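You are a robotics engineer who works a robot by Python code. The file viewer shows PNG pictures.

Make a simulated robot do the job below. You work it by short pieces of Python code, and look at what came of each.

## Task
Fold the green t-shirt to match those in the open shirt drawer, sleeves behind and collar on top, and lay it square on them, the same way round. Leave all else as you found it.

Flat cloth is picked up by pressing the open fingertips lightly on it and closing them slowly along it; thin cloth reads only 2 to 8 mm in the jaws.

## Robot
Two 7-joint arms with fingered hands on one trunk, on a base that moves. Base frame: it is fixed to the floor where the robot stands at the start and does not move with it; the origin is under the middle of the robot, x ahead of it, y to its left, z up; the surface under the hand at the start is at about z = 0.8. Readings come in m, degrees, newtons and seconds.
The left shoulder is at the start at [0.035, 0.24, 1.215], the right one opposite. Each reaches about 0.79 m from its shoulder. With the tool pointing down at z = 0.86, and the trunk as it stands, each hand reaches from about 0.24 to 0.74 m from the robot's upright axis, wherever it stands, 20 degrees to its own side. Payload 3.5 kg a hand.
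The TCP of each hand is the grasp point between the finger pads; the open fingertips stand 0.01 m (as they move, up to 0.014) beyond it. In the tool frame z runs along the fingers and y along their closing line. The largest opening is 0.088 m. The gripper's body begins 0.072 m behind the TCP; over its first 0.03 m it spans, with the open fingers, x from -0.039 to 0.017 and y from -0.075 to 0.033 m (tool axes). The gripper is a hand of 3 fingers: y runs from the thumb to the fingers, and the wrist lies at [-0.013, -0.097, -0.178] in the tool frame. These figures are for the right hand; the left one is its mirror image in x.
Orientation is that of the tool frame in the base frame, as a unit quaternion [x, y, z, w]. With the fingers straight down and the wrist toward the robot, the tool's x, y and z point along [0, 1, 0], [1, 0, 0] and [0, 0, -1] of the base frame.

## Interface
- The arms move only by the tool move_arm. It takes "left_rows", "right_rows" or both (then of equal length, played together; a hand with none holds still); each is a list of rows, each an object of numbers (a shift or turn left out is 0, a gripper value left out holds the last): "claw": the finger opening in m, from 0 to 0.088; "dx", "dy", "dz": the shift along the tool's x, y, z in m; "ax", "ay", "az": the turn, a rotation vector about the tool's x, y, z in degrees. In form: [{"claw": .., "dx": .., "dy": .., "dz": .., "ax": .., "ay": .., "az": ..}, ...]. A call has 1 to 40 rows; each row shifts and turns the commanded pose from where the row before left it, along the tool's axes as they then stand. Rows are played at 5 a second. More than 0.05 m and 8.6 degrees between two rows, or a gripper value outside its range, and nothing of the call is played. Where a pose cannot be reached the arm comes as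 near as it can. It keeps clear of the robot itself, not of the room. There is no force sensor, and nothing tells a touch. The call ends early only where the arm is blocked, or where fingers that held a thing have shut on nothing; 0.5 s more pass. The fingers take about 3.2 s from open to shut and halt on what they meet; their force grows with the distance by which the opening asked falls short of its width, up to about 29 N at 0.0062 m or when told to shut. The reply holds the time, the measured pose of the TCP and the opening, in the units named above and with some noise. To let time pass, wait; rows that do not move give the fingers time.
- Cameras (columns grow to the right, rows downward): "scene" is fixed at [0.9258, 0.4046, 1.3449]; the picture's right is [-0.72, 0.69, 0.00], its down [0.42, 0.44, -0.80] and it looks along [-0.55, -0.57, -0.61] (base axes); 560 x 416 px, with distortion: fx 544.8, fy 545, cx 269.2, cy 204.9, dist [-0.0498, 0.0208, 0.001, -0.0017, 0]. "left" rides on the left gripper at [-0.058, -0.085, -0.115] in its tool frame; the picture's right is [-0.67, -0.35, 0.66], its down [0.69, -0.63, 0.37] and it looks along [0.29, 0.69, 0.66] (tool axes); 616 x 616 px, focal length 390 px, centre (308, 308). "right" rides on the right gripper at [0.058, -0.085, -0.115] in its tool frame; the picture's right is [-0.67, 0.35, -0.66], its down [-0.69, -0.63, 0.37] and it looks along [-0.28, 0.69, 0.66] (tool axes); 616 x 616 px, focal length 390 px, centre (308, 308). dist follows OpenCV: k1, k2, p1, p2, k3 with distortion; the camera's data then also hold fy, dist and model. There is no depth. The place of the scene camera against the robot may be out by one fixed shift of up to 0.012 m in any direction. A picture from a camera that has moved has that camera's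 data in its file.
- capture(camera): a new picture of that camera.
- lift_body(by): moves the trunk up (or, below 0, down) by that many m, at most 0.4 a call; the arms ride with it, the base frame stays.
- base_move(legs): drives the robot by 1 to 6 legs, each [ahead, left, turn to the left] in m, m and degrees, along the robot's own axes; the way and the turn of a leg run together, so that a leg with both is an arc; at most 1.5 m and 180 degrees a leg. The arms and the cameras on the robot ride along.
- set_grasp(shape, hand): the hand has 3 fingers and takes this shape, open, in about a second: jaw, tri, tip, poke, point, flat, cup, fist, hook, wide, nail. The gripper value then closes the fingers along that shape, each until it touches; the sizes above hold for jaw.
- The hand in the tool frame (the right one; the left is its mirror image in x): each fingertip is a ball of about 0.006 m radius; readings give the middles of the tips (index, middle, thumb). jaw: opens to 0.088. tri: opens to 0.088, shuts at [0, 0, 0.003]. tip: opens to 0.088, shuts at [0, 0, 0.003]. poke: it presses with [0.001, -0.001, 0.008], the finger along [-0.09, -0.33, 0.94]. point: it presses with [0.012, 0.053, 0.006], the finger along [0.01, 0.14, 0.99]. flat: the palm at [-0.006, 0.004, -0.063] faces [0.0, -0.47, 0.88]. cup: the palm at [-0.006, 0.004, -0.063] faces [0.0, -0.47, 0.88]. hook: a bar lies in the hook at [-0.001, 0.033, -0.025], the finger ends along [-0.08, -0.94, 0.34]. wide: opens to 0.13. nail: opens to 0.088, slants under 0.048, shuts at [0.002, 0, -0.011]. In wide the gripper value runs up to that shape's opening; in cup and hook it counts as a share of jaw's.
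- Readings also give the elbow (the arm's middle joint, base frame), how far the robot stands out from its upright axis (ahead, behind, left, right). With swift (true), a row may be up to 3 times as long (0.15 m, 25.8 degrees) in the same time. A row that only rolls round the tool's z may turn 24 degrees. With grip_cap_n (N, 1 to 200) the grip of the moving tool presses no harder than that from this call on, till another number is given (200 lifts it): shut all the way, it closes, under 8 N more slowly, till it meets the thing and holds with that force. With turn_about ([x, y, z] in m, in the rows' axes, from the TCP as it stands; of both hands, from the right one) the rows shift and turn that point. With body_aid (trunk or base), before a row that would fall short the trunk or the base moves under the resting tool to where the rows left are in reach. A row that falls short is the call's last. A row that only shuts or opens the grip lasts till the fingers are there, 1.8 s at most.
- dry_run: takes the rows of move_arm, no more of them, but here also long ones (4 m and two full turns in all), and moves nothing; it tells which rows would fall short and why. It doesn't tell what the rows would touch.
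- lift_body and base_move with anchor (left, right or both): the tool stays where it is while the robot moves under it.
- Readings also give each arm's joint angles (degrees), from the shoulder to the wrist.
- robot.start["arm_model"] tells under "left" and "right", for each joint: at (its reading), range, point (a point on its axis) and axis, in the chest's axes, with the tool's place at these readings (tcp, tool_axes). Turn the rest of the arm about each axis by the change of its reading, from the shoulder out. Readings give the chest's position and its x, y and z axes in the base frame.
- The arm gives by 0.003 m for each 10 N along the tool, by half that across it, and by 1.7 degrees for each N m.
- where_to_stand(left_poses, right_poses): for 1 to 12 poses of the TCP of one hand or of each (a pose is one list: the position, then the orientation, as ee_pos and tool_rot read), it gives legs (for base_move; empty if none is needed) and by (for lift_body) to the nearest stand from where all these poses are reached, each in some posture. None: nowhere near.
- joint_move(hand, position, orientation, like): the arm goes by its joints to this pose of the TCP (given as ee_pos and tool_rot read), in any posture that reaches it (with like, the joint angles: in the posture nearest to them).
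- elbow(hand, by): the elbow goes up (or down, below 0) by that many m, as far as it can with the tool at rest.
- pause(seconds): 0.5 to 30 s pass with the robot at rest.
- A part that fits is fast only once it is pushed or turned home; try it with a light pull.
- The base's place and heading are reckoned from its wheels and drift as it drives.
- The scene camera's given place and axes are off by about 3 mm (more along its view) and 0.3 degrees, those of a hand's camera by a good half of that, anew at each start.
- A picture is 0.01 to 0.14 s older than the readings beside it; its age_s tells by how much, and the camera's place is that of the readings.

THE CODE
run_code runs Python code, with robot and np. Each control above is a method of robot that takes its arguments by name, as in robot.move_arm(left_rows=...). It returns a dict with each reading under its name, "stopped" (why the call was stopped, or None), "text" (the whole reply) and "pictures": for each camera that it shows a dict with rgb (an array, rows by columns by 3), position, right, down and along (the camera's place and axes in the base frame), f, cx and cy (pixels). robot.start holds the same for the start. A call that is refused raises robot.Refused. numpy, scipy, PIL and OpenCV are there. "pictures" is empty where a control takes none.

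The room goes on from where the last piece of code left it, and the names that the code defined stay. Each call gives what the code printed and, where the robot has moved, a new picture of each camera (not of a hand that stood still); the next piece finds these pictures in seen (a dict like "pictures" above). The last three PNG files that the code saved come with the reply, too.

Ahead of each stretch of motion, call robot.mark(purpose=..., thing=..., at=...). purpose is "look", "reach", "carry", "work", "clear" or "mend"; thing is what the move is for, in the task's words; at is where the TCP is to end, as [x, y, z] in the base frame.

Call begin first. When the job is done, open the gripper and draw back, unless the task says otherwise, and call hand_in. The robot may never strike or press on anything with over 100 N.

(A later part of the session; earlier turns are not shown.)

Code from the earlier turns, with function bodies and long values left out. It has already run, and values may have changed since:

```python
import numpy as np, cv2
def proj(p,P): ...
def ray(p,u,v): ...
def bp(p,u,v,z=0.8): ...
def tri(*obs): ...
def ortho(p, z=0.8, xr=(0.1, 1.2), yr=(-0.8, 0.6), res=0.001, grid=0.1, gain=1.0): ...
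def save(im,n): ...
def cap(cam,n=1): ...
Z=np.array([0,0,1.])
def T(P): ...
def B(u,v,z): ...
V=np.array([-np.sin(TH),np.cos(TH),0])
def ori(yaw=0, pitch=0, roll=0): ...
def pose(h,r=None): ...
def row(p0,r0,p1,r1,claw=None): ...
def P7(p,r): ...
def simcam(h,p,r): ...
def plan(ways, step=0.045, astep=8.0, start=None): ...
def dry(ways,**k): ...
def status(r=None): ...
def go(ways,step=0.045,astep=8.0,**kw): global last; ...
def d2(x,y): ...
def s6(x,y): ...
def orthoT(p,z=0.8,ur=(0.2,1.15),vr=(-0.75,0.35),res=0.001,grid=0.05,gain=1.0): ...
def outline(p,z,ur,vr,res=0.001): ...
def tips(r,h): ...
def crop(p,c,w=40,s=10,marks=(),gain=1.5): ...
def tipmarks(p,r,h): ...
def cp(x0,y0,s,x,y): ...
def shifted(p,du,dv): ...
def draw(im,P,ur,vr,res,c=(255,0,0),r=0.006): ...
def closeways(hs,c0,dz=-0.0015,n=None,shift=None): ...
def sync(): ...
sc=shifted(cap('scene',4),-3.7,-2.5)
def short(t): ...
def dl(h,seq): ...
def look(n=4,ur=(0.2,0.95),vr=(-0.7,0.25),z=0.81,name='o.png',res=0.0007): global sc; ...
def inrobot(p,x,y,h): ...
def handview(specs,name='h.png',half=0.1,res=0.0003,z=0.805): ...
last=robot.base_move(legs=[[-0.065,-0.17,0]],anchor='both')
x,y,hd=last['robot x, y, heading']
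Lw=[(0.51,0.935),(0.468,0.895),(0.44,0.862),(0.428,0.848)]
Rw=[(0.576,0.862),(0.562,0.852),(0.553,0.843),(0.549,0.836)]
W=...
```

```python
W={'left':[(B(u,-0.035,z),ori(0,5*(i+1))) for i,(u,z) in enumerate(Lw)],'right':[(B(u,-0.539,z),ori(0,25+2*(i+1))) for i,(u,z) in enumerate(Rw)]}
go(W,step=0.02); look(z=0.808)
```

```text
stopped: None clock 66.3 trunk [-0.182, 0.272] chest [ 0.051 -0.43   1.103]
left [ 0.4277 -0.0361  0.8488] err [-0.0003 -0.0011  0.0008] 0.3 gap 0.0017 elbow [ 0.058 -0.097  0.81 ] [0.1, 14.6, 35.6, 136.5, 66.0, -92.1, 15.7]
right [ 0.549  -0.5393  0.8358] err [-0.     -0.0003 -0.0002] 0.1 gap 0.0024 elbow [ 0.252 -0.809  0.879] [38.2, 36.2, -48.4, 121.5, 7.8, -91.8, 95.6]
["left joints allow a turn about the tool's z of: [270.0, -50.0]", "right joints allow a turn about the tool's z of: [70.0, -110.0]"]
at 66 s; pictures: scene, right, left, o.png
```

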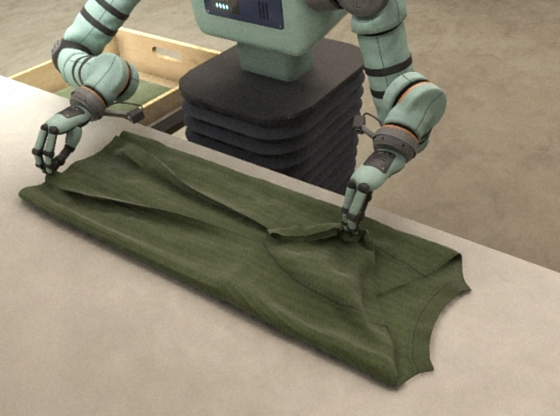

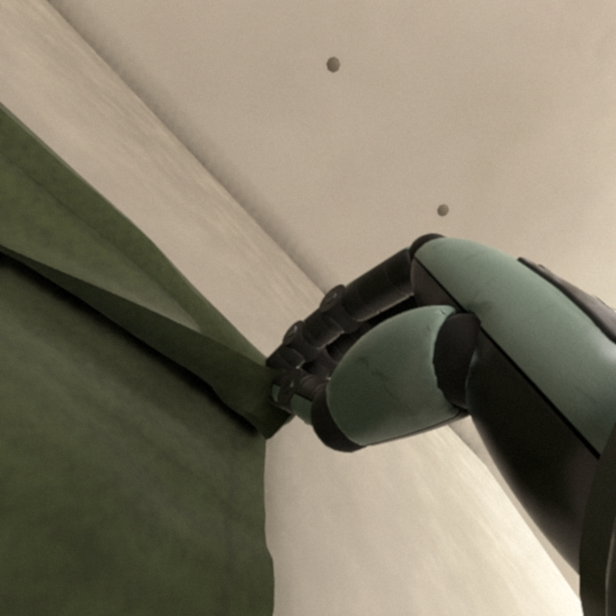

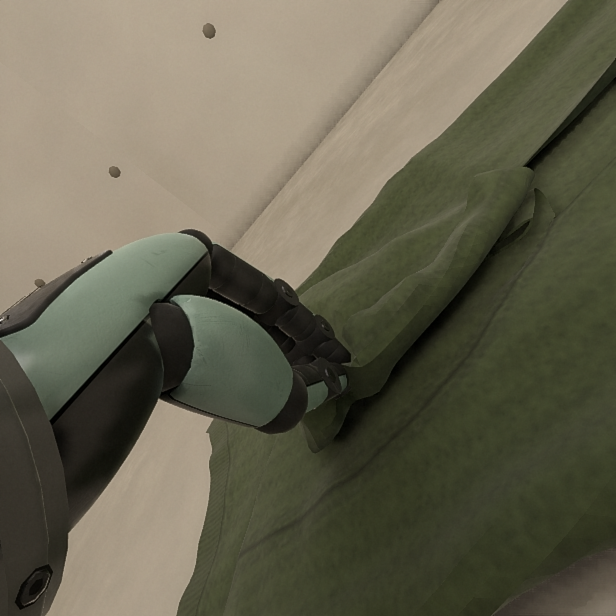

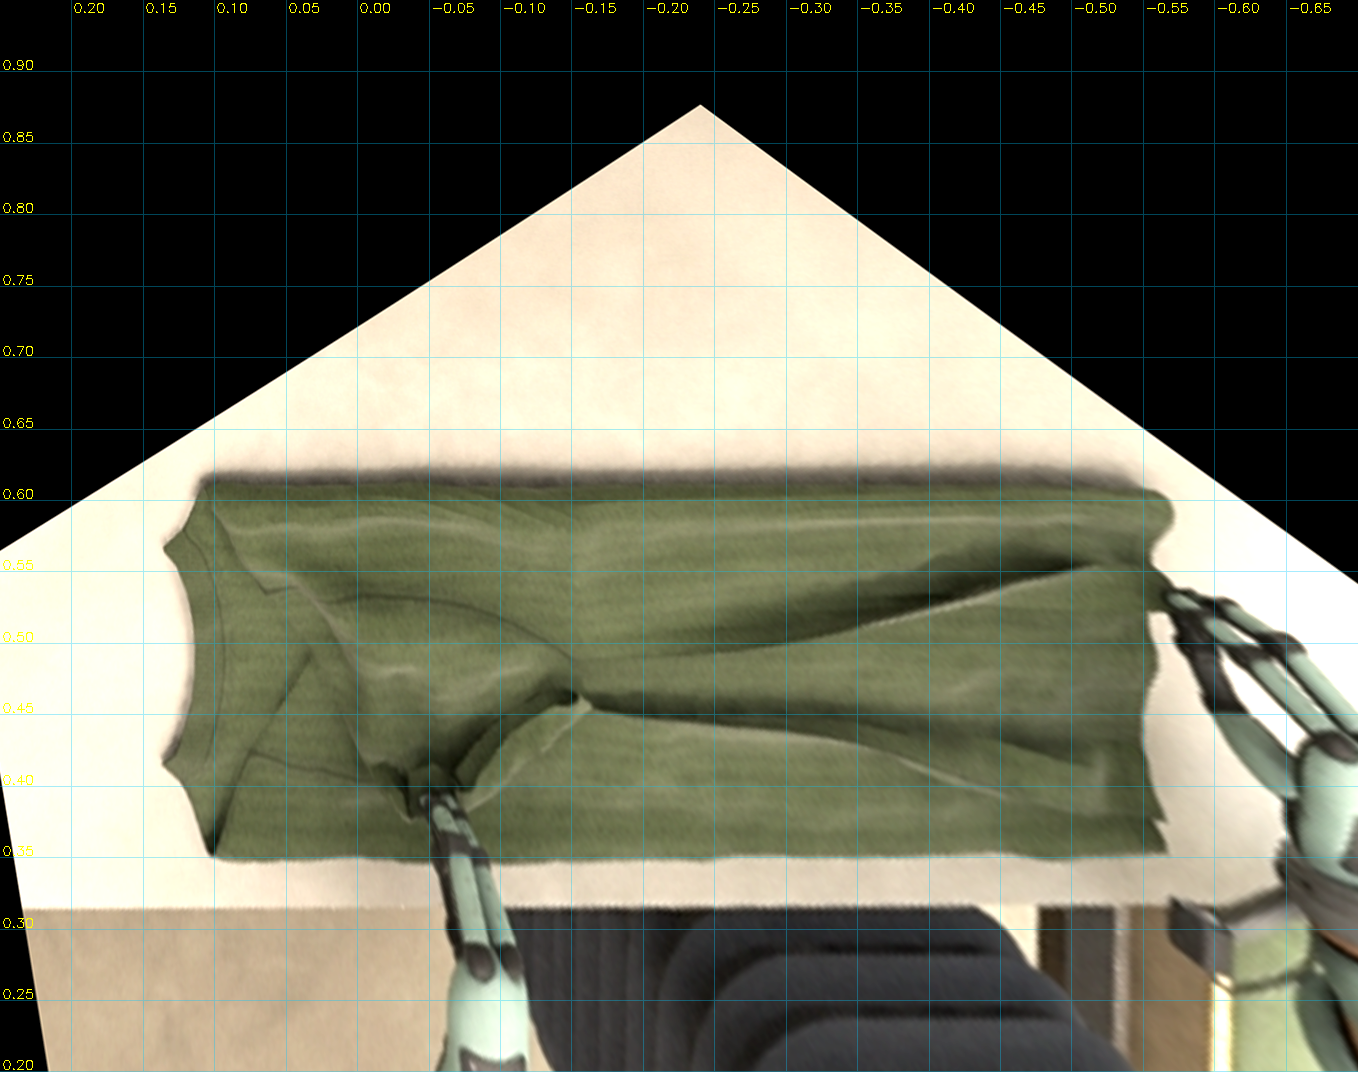

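```python
robot.mark(purpose="clear",thing="green t-shirt: far sleeve and hem corner",at=[float(x) for x in B(0.45,-0.12,0.92)])
W={'left':[(B(0.428,-0.035,0.844),ori(0,20),0.008),(B(0.426,-0.035,0.845),ori(0,20),0.016),(B(0.424,-0.035,0.849),ori(0,20),0.024),(B(0.421,-0.037,0.86),ori(0,18),0.03),(B(0.425,-0.055,0.89),ori(-5,10),0.036),(B(0.46,-0.13,0.925),ori(-15,0),0.04)],
   'right':[(B(0.547,-0.539,0.834),ori(0,33),0.008),(B(0.543,-0.539,0.835),ori(0,33),0.016),(B(0.538,-0.539,0.838),ori(0,32),0.024),(B(0.528,-0.54,0.848),ori(0,28),0.03),(B(0.505,-0.545,0.87),ori(3,18),0.036),(B(0.45,-0.56,0.885),ori(10,0),0.04)]}
dry(W,step=0.025)
go(W,step=0.025); look(z=0.81)
```

```text
{'left': 10, 'right': 10}
every row is in reach
stopped: None clock 68.8 trunk [-0.182, 0.272] chest [ 0.051 -0.429  1.102]
left [ 0.46   -0.1309  0.9252] err [-0.     -0.0009  0.0002] 0.1 gap 0.037 elbow [0.194 0.032 0.914] [23.7, 49.5, 12.2, 133.4, 98.4, -124.0, 63.8]
right [ 0.4501 -0.561   0.8852] err [ 0.0001 -0.001   0.0002] 0.1 gap 0.0383 elbow [ 0.27  -0.795  0.881] [40.4, 32.1, -25.3, 137.1, 81.8, -142.7, 100.7]
["left joints allow a turn about the tool's z of: [100.0, -60.0]", "right joints allow a turn about the tool's z of: [10.0, -160.0]"]
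at 69 s; pictures: scene, right, left, o.png
```

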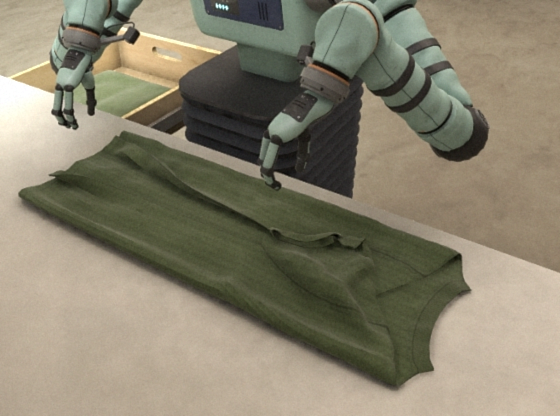

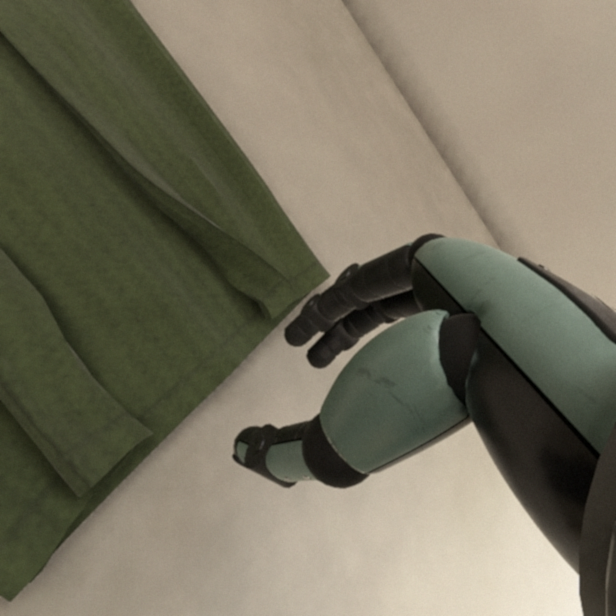

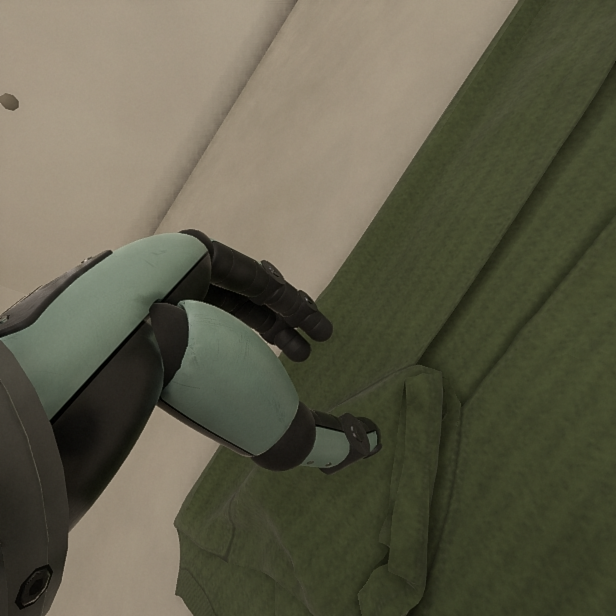

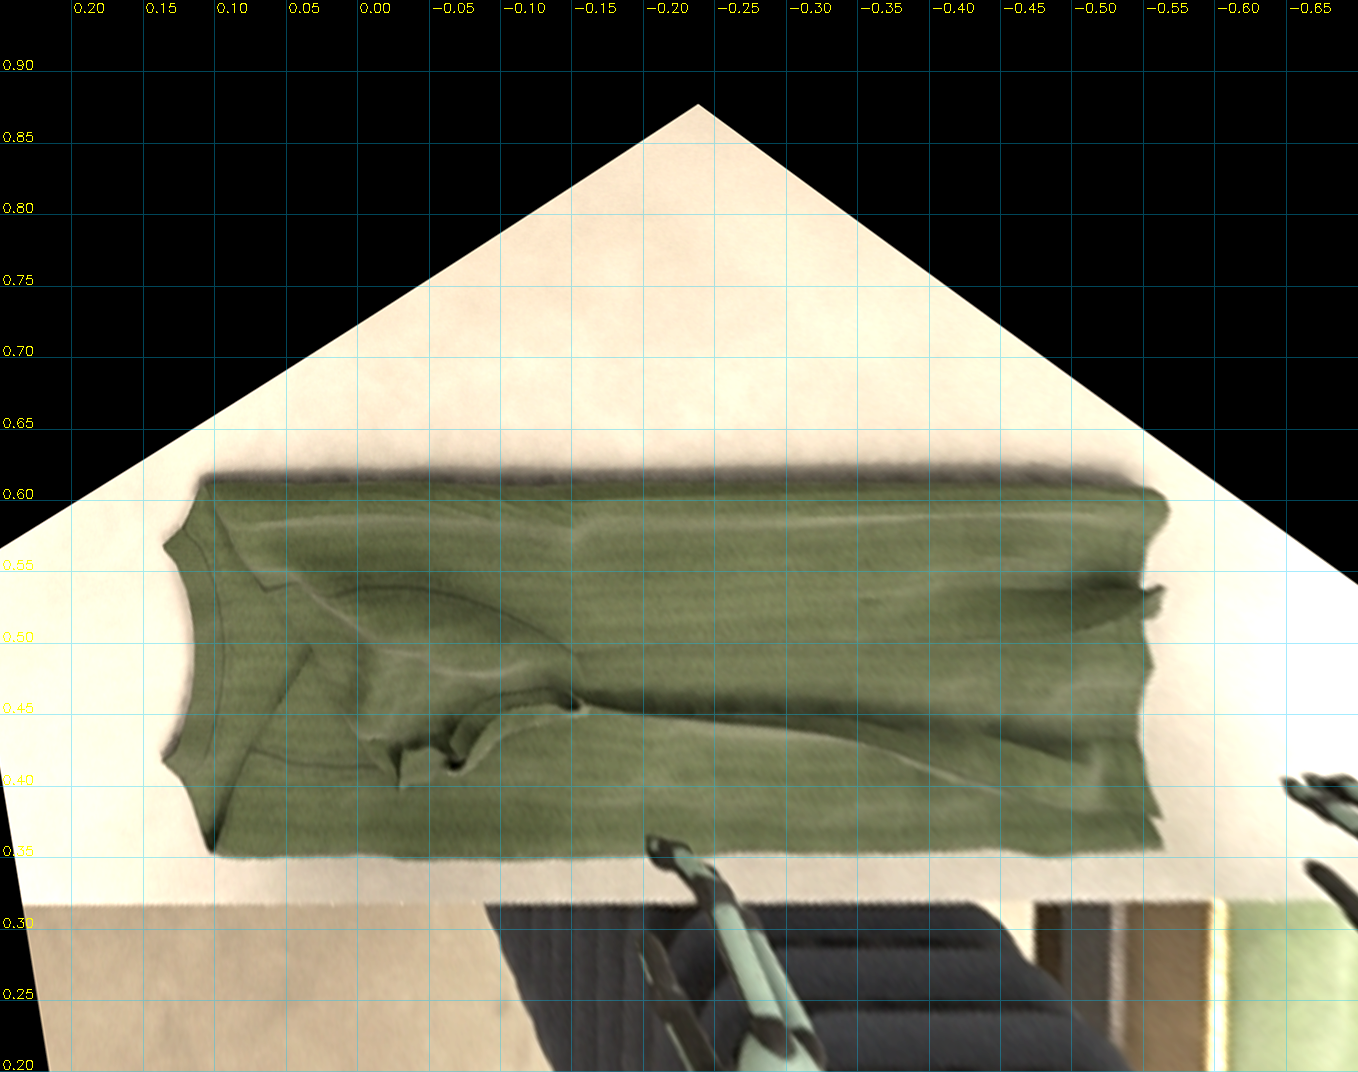

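```python
S5={'left':cap('left',3),'right':cap('right',3),'scene':sc}
save(orthoT(S5['right'],0.812,(0.32,0.66),(-0.62,-0.3),0.0004,0.02,gain=1.7),'h.png')
for n,a,b in[('far corner',(329,276),(20,193)),('near corner',(12,600),(122,131)),('z corner',(80,497),(114,140)),('far flap corner',(271,318),(49,175))]:
    X,e=tri((S5['right'],*a),(sc,*b)); print(n,np.round(T(X),4),np.round(e,4))
for yaw in(-20,-40,-60,-90):
    print('L',yaw,dl('left',[(B(0.56,-0.4,0.9),ori(yaw*0.8)),(B(0.597,-0.54,0.812),ori(yaw))]))
for yaw in(20,0,-30,-60,-90):
    print('R',yaw,dl('right',[(B(0.39,-0.545,0.85),ori(yaw*0.8)),(B(0.372,-0.54,0.812),ori(yaw))]))
```

```text
far corner [ 0.605  -0.5571  0.8144] [0.0016 0.0016]
near corner [ 0.3602 -0.5593  0.8114] [0.0024 0.0024]
z corner [ 0.3929 -0.5496  0.8104] [0.0016 0.0016]
far flap corner [ 0.5393 -0.5551  0.8093] [0.0055 0.0055]
L -20 every row is in reach
L -40 every row is in reach
L -60 every row is in reach
L -90 every row is in reach
R 20 right hand would fall short: row 1 (row 1: joint 4 at its end (1 is at the shoulder); short by 0.007 m and 1.0 degrees; another posture of the arm reaches the last pose; 
R 0 every row is in reach
R -30 right hand would fall short: row 1, 2 (row 1: joint 7 at its end (1 is at the shoulder); short by 0.016 m and 7.0 degrees; another posture of the arm reaches the last pos
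R -60 right hand would fall short: row 1, 2 (row 1: joint 7 at its end (1 is at the shoulder); short by 0.034 m and 27.0 degrees; the last pose is in reach with the trunk moved
R -90 right hand would fall short: row 1, 2 (row 1: joint 7 at its end (1 is at the shoulder); short by 0.043 m and 49.0 degrees; another posture of the arm reaches the last po
at 69 s; pictures: scene, h.png
```

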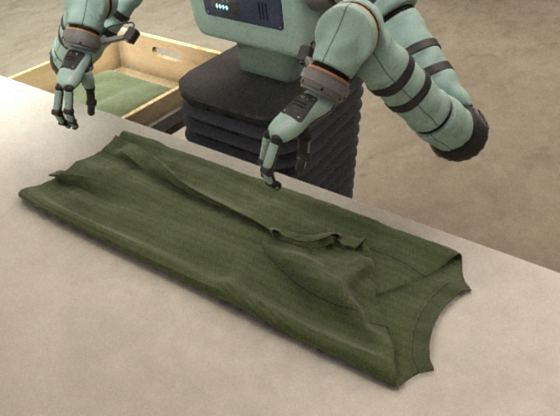

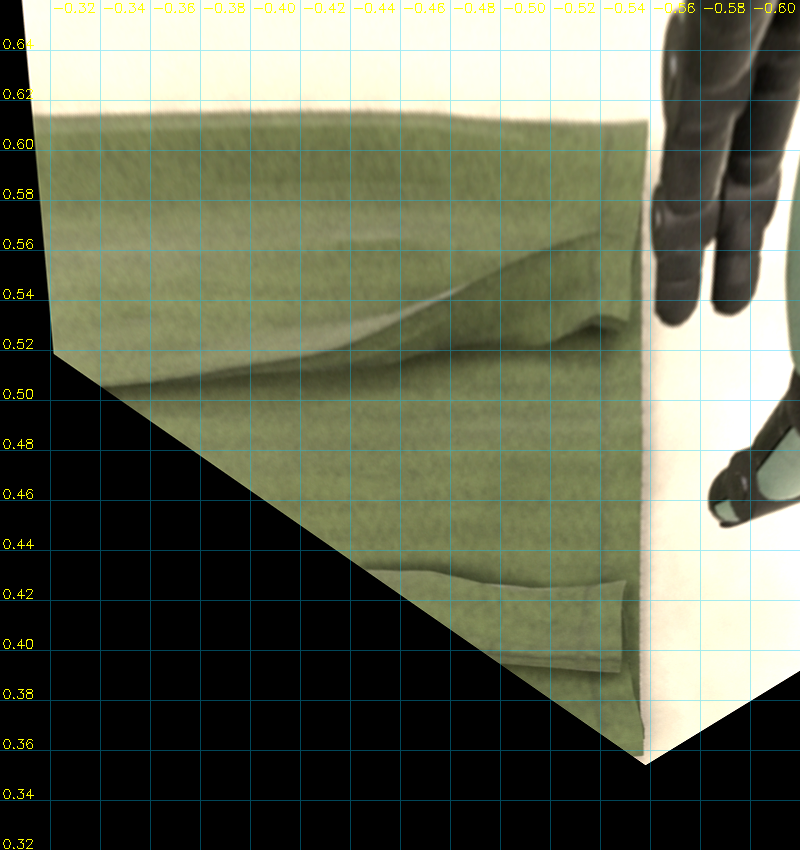

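```python
W={'left':[(B(0.56,-0.40,0.895),ori(-62,0),0.037),(B(0.582,-0.51,0.862),ori(-86,-3),0.037),(B(0.583,-0.534,0.836),ori(-90,-4),0.037)],
   'right':[(B(0.41,-0.55,0.865),ori(62,0),0.037),(B(0.39,-0.538,0.85),ori(86,3),0.037),(B(0.386,-0.533,0.836),ori(90,4),0.037)]}
dry(W,step=0.04)
```

```text
{'left': 13, 'right': 13}
every row is in reach
at 69 s; pictures: scene
```

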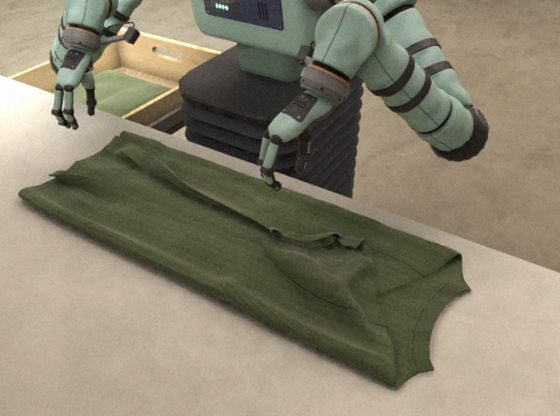

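```python
robot.mark(purpose="reach",thing="green t-shirt: hem",at=[float(x) for x in B(0.583,-0.534,0.812)])
go(W,step=0.04)
handview(('left','right'),z=0.81)
```

```text
stopped: None clock 72.0 trunk [-0.182, 0.272] chest [ 0.052 -0.431  1.102]
left [ 0.5837 -0.5364  0.8364] err [ 0.0007 -0.0024  0.0004] 0.3 gap 0.0361 elbow [ 0.381 -0.26   0.986] [76.6, 5.1, -34.5, 53.2, 92.0, -92.6, -16.3]
right [ 0.3862 -0.5337  0.8353] err [ 0.0002 -0.0007 -0.0007] 0.3 gap 0.037 elbow [ 0.214 -0.797  0.849] [28.6, 29.2, -15.0, 126.9, 109.7, -117.9, 5.5]
["left joints allow a turn about the tool's z of: [20.0, -120.0]", "right joints allow a turn about the tool's z of: [100.0, -250.0]"]
left tips [[0.5783, -0.5601, 0.8306], [0.592, -0.5615, 0.8307], [0.5843, -0.5108, 0.8356]]
right tips [[0.3811, -0.5085, 0.8329], [0.3961, -0.5084, 0.8336], [0.3862, -0.56, 0.8305]]
at 72 s; pictures: scene, right, left, h.png
```

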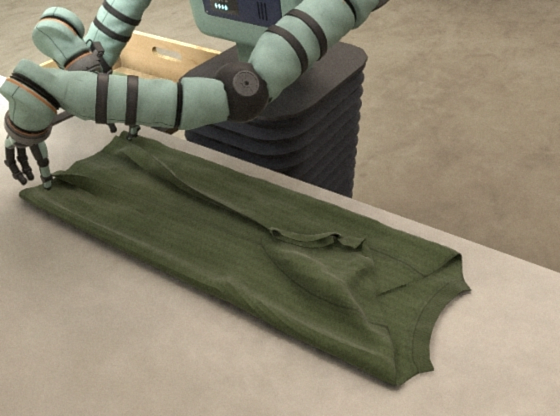

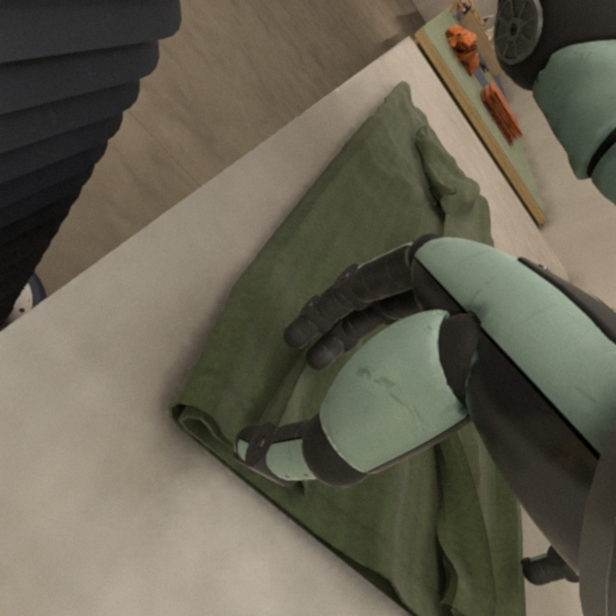

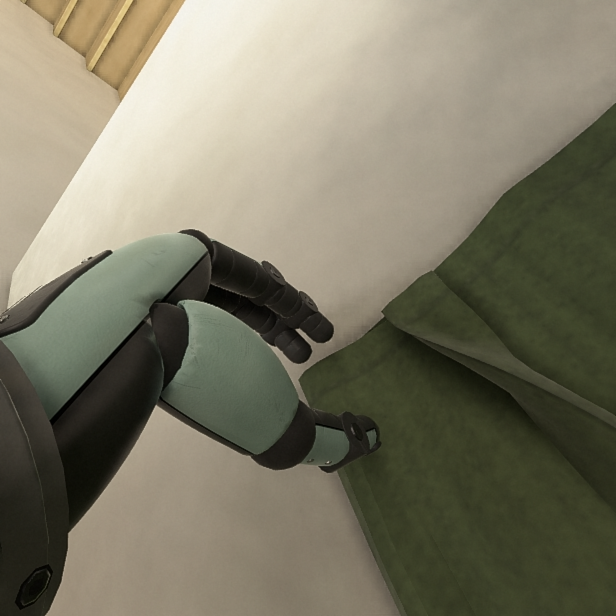

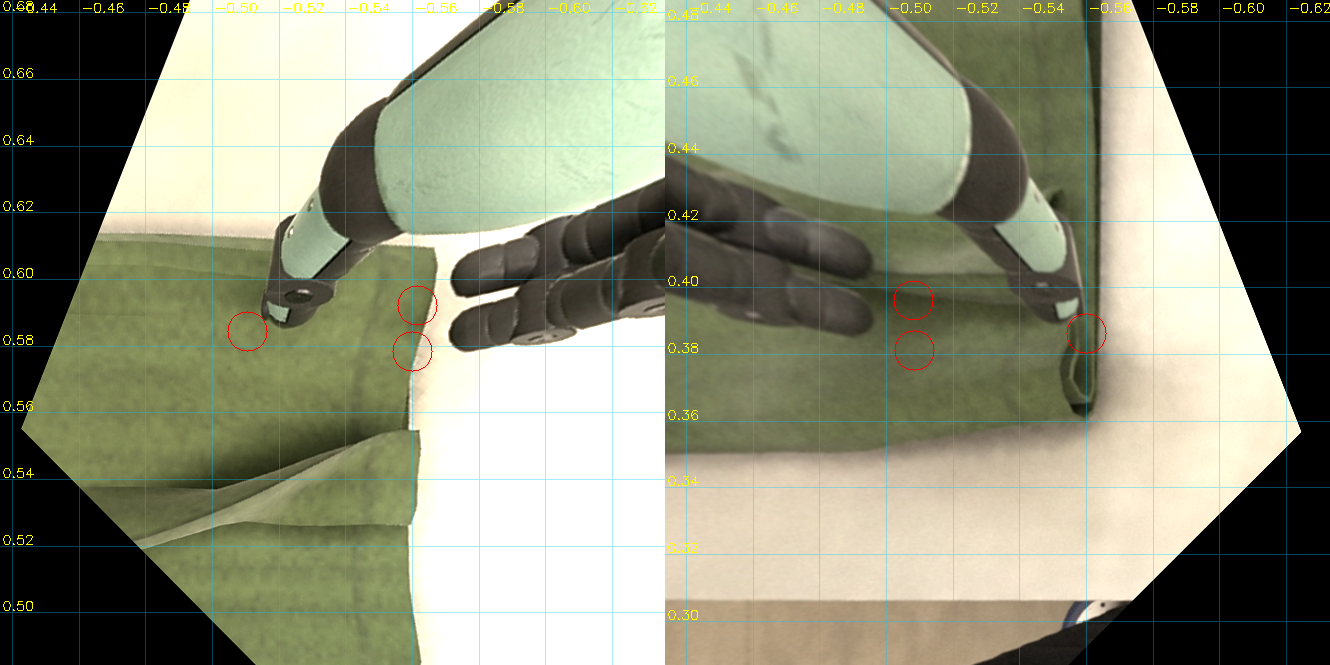

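```python
robot.mark(purpose="work",thing="green t-shirt: pinch the hem",at=[float(x) for x in B(0.583,-0.52,0.811)])
pl,pr=B(0.583,-0.5335,0.8118),B(0.386,-0.534,0.8122)
W={'left':[(pl+Z*0.006,ori(-90,-3)),(pl,ori(-90,-3)),(pl,ori(-90,-3))],'right':[(pr+Z*0.006,ori(90,4)),(pr,ori(90,4)),(pr,ori(90,4))]}
n=9
for h,p,yaw,pit,sh in(('left',pl,-90,-3,0.014),('right',pr,90,4,0.012)):
    W[h]+=[(p-Z*0.0018*(i+1)/n+V*sh*(i+1)/n,ori(yaw,pit*(1-0.5*(i+1)/n)),max(0,0.037*(1-(i+1)/n))) for i in range(n)]+[(p-Z*0.0018+V*sh,ori(yaw,pit*0.5),0.0)]*2
go(W,step=0.007)
for h in('left','right'): print(np.round(T(tips(last,h)),4).tolist())
```

```text
stopped: None clock 75.7 trunk [-0.182, 0.272] chest [ 0.051 -0.431  1.103]
left [ 0.5834 -0.5228  0.8128] err [ 0.0004 -0.0033  0.0028] 0.2 gap 0.0028 elbow [ 0.375 -0.245  0.966] [72.2, 6.5, -33.6, 54.7, 91.4, -89.7, -20.9]
right [ 0.3861 -0.5233  0.8127] err [ 0.0001 -0.0013  0.0023] 0.3 gap 0.0098 elbow [ 0.206 -0.781  0.838] [27.2, 25.8, -17.4, 124.9, 103.9, -118.4, 3.8]
["left joints allow a turn about the tool's z of: [20.0, -120.0]", "right joints allow a turn about the tool's z of: [100.0, -240.0]"]
[[0.5791, -0.529, 0.8095], [0.5927, -0.5275, 0.8104], [0.5828, -0.5215, 0.8139]]
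[[0.3818, -0.5117, 0.8098], [0.3948, -0.5128, 0.8109], [0.3843, -0.5256, 0.8136]]
at 76 s; pictures: scene, right, left
```

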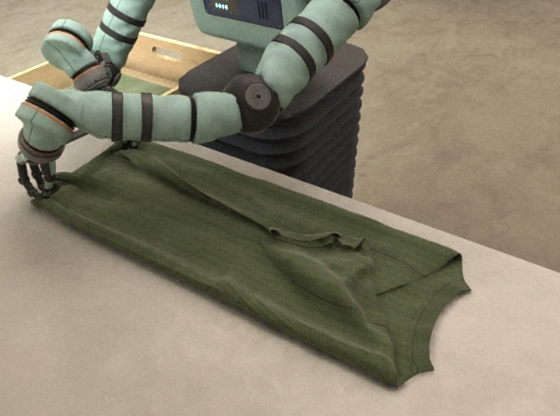

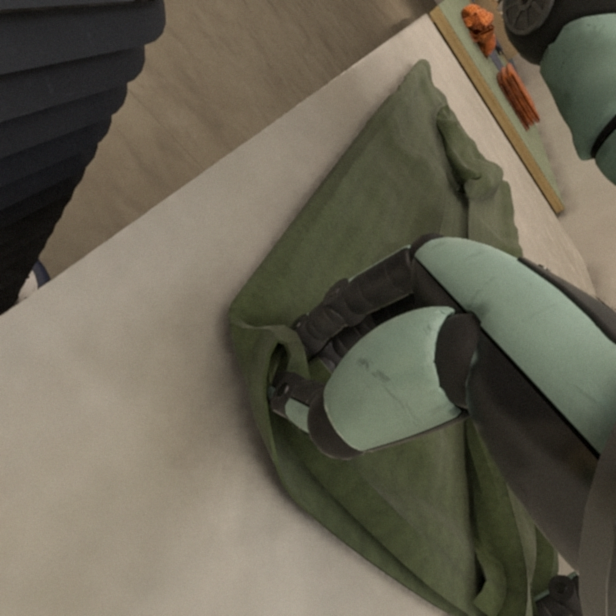

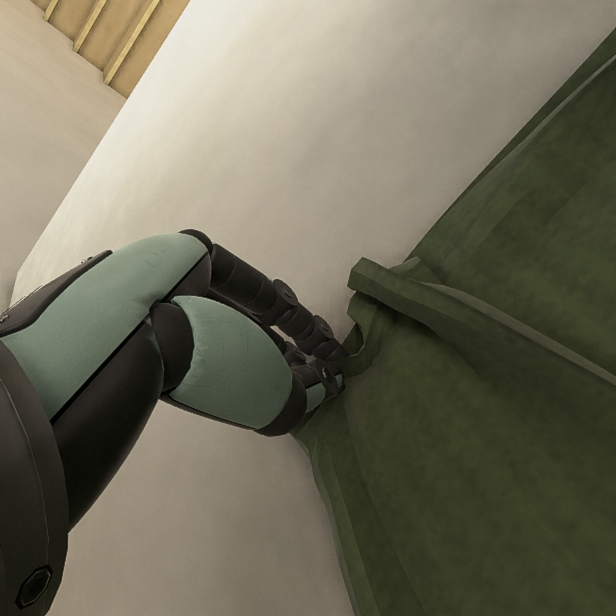

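```python
robot.mark(purpose="work",thing="green t-shirt: fold the hem up to the shoulders",at=[float(x) for x in B(0.583,0.11,0.85)])
path=[(-0.518,0.822),(-0.512,0.838),(-0.498,0.866),(-0.47,0.905),(-0.43,0.94)]
W={'left':[(B(0.584,v+0.001,z),ori(-90,0)) for v,z in path],'right':[(B(0.385,v,z),ori(90,0)) for v,z in path]}
dry(W,step=0.02)
go(W,step=[0.01,0.012,0.018,0.025,0.028])
```

```text
{'left': 10, 'right': 10}
every row is in reach
stopped: None clock 78.3 trunk [-0.182, 0.272] chest [ 0.053 -0.43   1.103]
left [ 0.5842 -0.4308  0.94  ] err [ 0.0002 -0.0018  0.    ] 0.3 gap 0.0 elbow [ 0.394 -0.161  1.005] [75.1, 23.8, -29.1, 75.0, 112.1, -108.1, -3.5]
right [ 0.3849 -0.43    0.9392] err [-0.0001 -0.     -0.0008] 0.3 gap 0.0079 elbow [ 0.343 -0.736  0.93 ] [58.4, 24.9, -29.8, 125.0, 113.1, -120.0, 36.4]
["left joints allow a turn about the tool's z of: [50.0, -130.0]", "right joints allow a turn about the tool's z of: [90.0, -80.0]"]
at 79 s; pictures: scene, right, left
```

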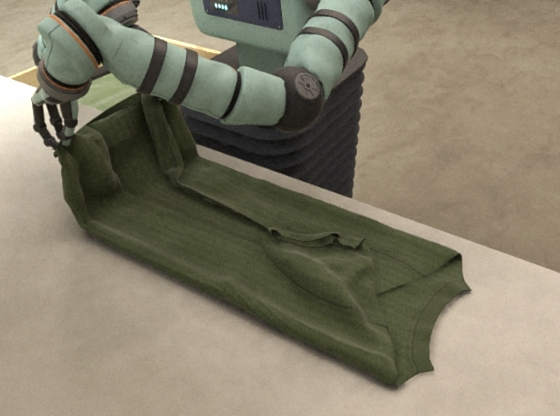

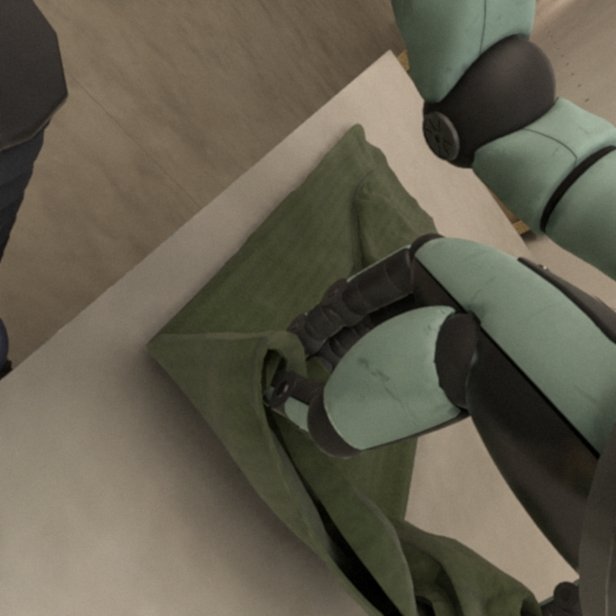

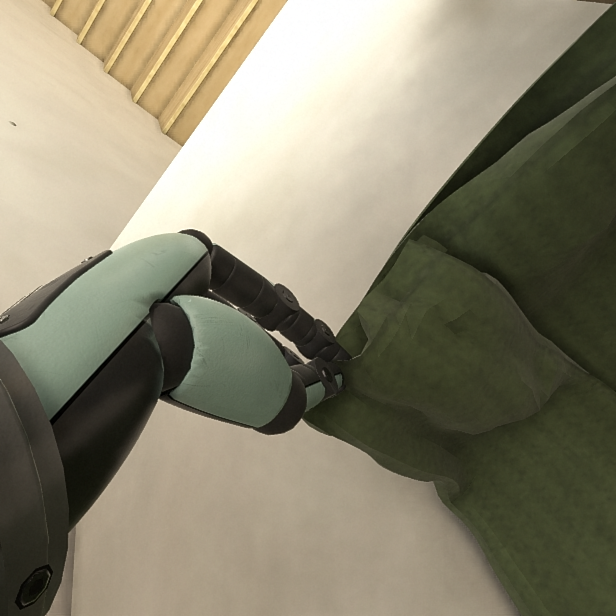

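```python
status()
L=cap('left',2);Rr=cap('right',2); s_=cap('scene',4)
save(np.hstack([crop(L,(360,340),100,3,gain=2.2),crop(Rr,(290,400),100,3,gain=2.0),crop(s_,(120,160),100,3,gain=1.8)]),'g.png')
```

```text
stopped: None clock 78.3 trunk [-0.182, 0.272] chest [ 0.053 -0.43   1.103]
left [ 0.5842 -0.4308  0.94  ] err [ 0.0002 -0.0018  0.    ] 0.3 gap 0.0 elbow [ 0.394 -0.161  1.005] [75.1, 23.8, -29.1, 75.0, 112.1, -108.1, -3.5]
right [ 0.3849 -0.43    0.9392] err [-0.0001 -0.     -0.0008] 0.3 gap 0.0079 elbow [ 0.343 -0.736  0.93 ] [58.4, 24.9, -29.8, 125.0, 113.1, -120.0, 36.4]
at 79 s; pictures: g.png
```

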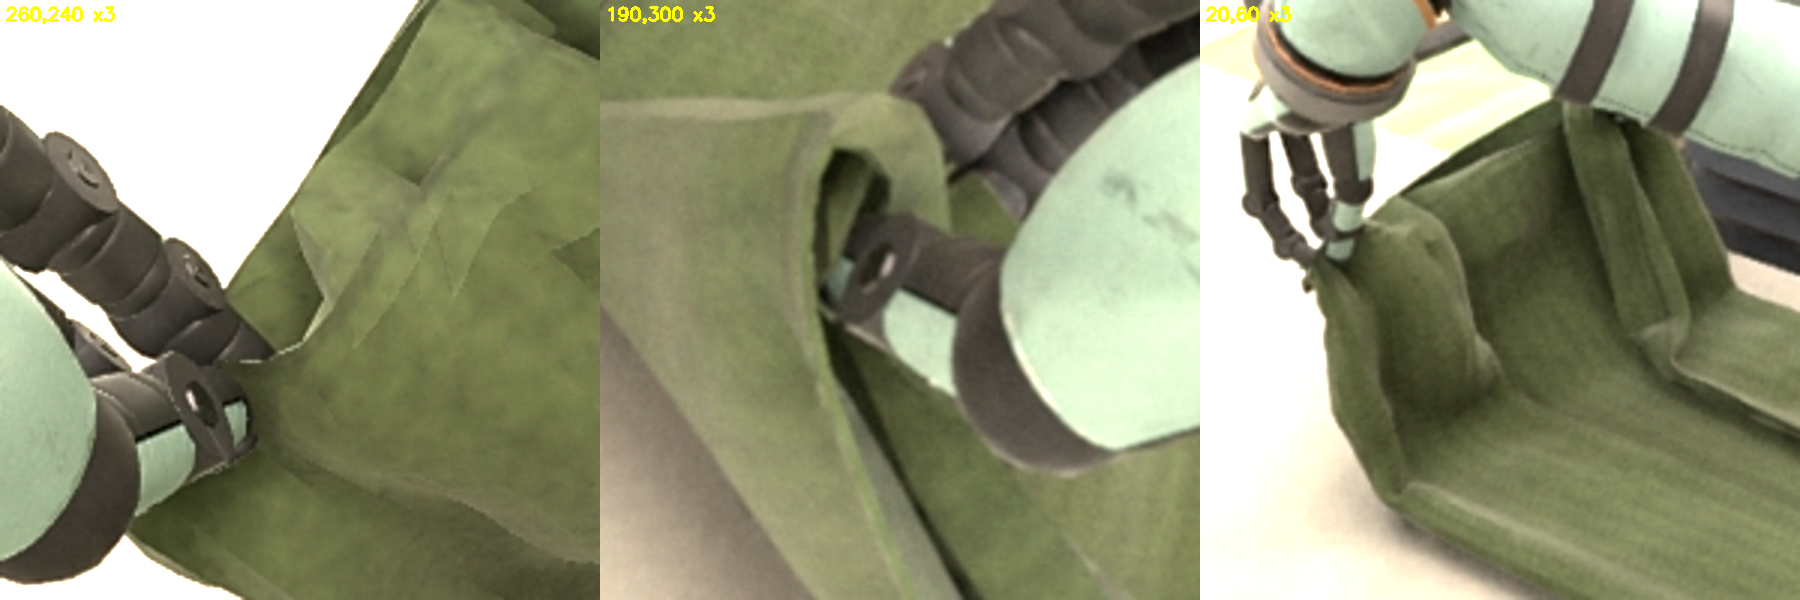

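```python
path=[(-0.395,0.962),(-0.36,0.972)]
W={'left':[(B(0.584,v+0.001,z),ori(-90,0)) for v,z in path],'right':[(B(0.385,v,z),ori(90,0)) for v,z in path]}
dry(W,step=0.025)
go(W,step=0.025)
if last['stopped'] is None:
    last=robot.base_move(legs=[[-0.002,0.33,0]])
    sync(); status(); x,y,hd=last['robot x, y, heading']; print(T(np.array([x,y,0])),hd)
    look(z=0.81)
```

```text
{'left': 4, 'right': 4}
every row is in reach
stopped: None clock 80.9 trunk [-0.182, 0.272] chest [ 0.053 -0.429  1.102]
left [ 0.5845 -0.3602  0.9721] err [ 0.0005 -0.0012  0.0001] 0.3 gap 0.0 elbow [ 0.389 -0.11   1.021] [74.6, 34.1, -26.8, 79.6, 123.1, -113.7, -2.0]
right [ 0.3852 -0.3608  0.9717] err [ 0.0002 -0.0008 -0.0003] 0.2 gap 0.0079 elbow [ 0.374 -0.674  0.964] [69.7, 16.4, -34.6, 116.5, 109.7, -118.4, 41.7]
["left joints allow a turn about the tool's z of: [50.0, -170.0]", "right joints allow a turn about the tool's z of: [130.0, -80.0]"]
stopped: None clock 83.7 trunk [-0.182, 0.273] chest [ 0.057 -0.101  1.102]
left [ 0.5883 -0.032   0.9719] err [0. 0. 0.] 0.0 gap 0.0 elbow [0.394 0.218 1.021] [74.5, 34.1, -26.8, 79.6, 123.1, -113.7, -2.0]
right [ 0.3889 -0.0323  0.9715] err [0. 0. 0.] 0.0 gap 0.0079 elbow [ 0.377 -0.347  0.964] [69.7, 16.4, -34.7, 116.5, 109.7, -118.4, 41.7]
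[ 0.02351288 -0.09696821  0.        ] 13.0
at 84 s; pictures: scene, right, left, o.png
```

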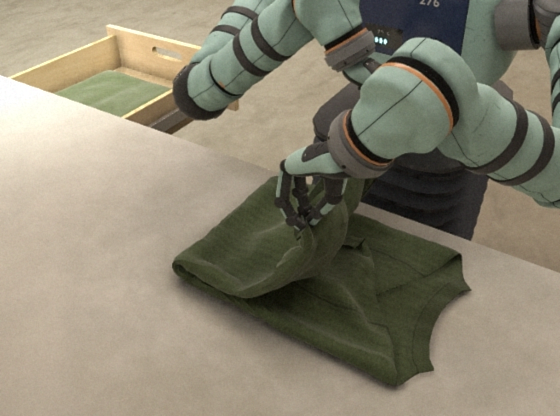

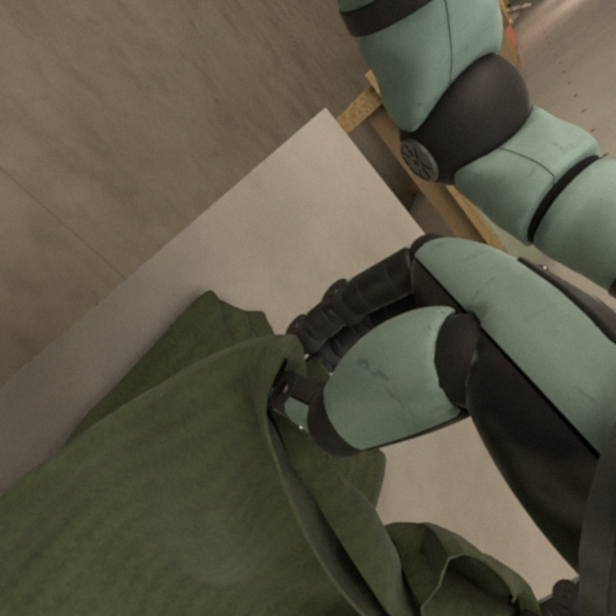

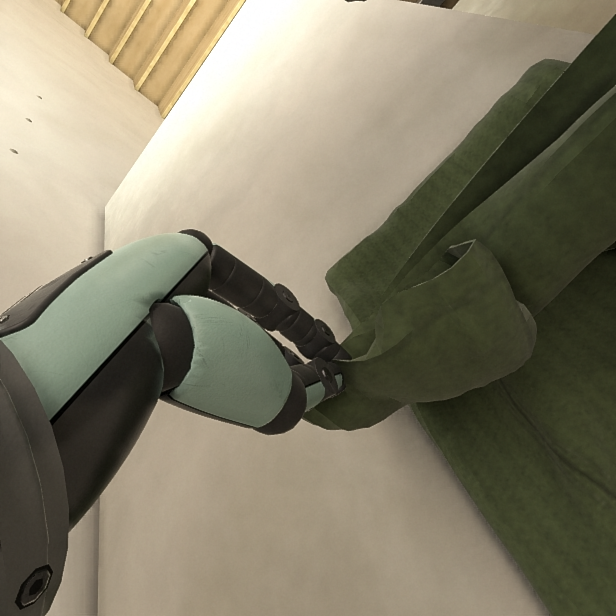

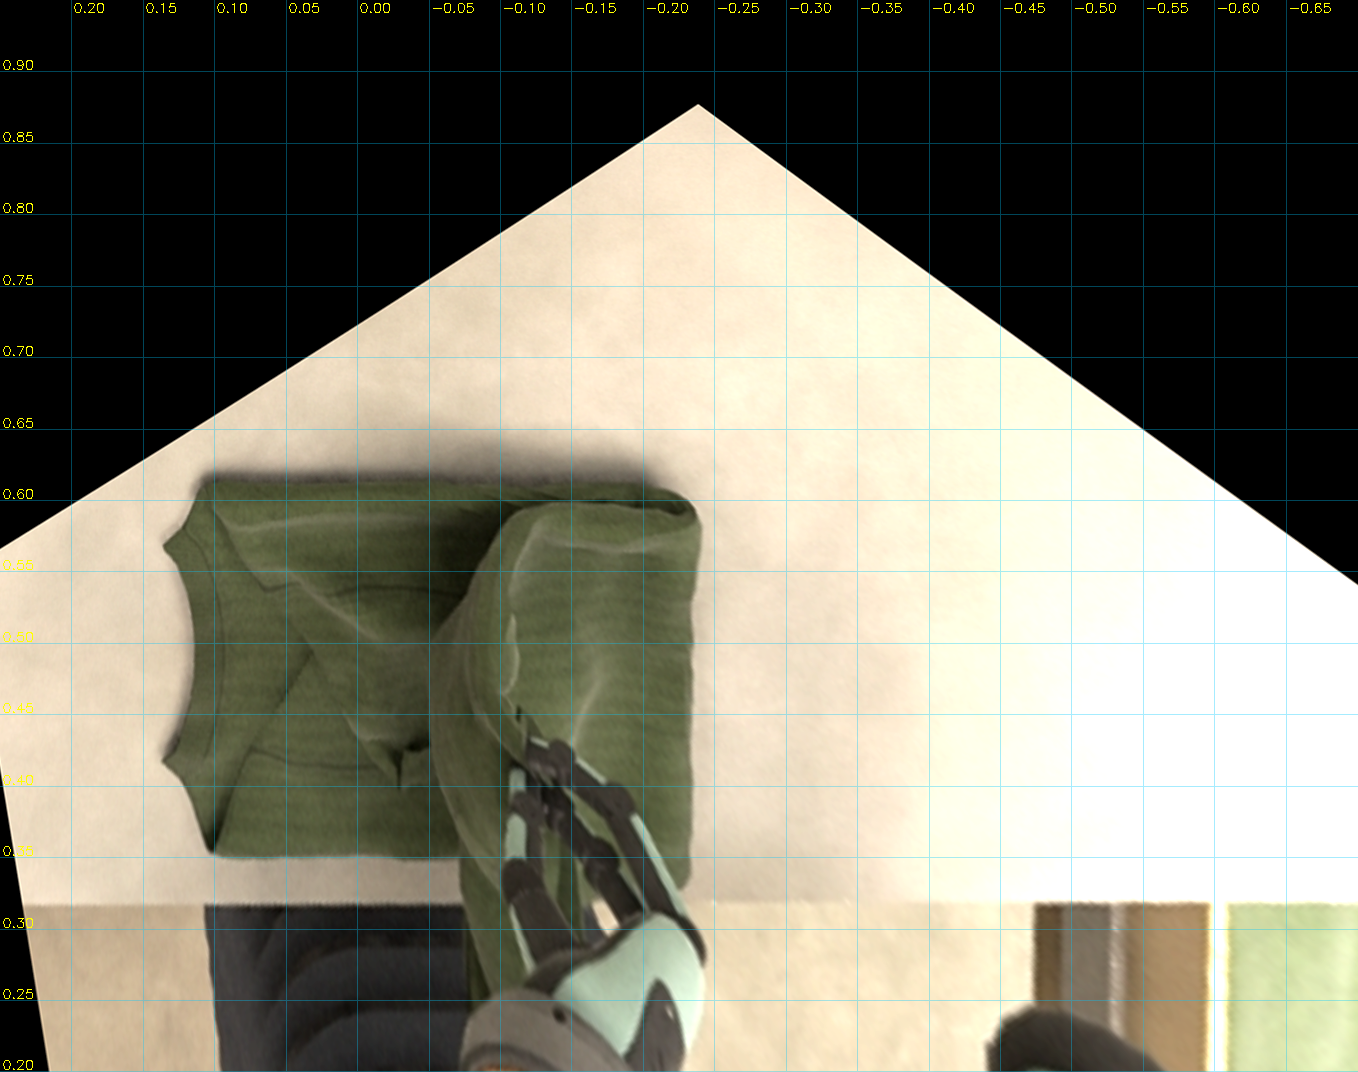

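```python
Rr=cap('right',2); L=cap('left',2)
print('table edge',[np.round(T(bp(Rr,x,y,0.8)),4) for x,y in[(0,389),(325,108)]])
print('shoulder corner',np.round(T(bp(Rr,211,291,0.812)),4),'scene',np.round(T(bp(sc,462,253,0.812)),4),'collar tip',np.round(T(bp(Rr,263,312,0.805)),4),'scene',np.round(T(bp(sc,471,290,0.805)),4))
print('far edge L',[np.round(T(bp(L,x,y,0.812)),4) for x,y in[(415,408),(560,610)]])
path=[(0.005,0.952),(0.042,0.922),(0.073,0.888),(0.095,0.856)]
W={'left':[(B(0.587,v+0.001,z),ori(-90,8*(i+1))) for i,(v,z) in enumerate(path)],'right':[(B(0.387,v,z),ori(90,-8*(i+1))) for i,(v,z) in enumerate(path)]}
dry(W,step=0.02)
```

```text
table edge [array([ 0.3084, -0.0525,  0.8   ]), array([0.3103, 0.5456, 0.8   ])]
shoulder corner [0.3624 0.0972 0.812 ] scene [0.3534 0.1055 0.812 ] collar tip [0.4141 0.1274 0.805 ] scene [0.4121 0.137  0.805 ]
far edge L [array([ 0.6117, -0.078 ,  0.812 ]), array([0.6076, 0.0548, 0.812 ])]
{'left': 11, 'right': 11}
every row is in reach
at 84 s; pictures: scene
```

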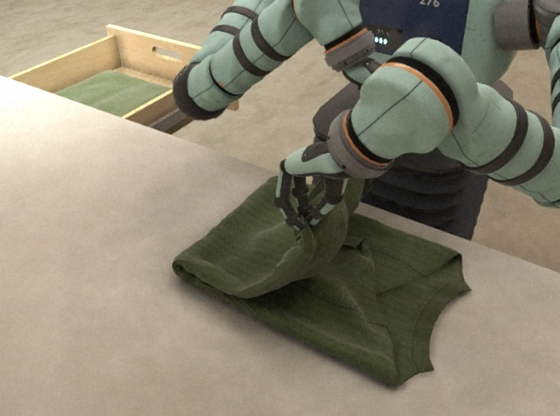

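```python
path=[(0.003,0.952),(0.038,0.922),(0.067,0.888),(0.087,0.856)]
W={'left':[(B(0.586,v+0.001,z),ori(-90,8*(i+1))) for i,(v,z) in enumerate(path)],'right':[(B(0.386,v,z),ori(90,-8*(i+1))) for i,(v,z) in enumerate(path)]}
go(W,step=0.02); look(z=0.815,ur=(0.25,0.7),vr=(-0.35,0.25),res=0.0005)
```

```text
stopped: None clock 86.7 trunk [-0.182, 0.273] chest [ 0.056 -0.101  1.103]
left [0.586  0.0867 0.856 ] err [ 0.     -0.0013  0.    ] 0.1 gap 0.0 elbow [0.311 0.268 0.916] [47.5, 34.2, -3.3, 67.1, 137.8, -110.7, -40.4]
right [0.3855 0.0863 0.856 ] err [-0.0005 -0.0007  0.    ] 0.3 gap 0.0051 elbow [ 0.369 -0.189  1.05 ] [94.9, -6.7, -67.6, 67.8, 108.5, -107.2, 34.6]
["left joints allow a turn about the tool's z of: [40.0, -160.0]", "right joints allow a turn about the tool's z of: [30.0, -20.0]"]
at 87 s; pictures: scene, right, left, o.png
```

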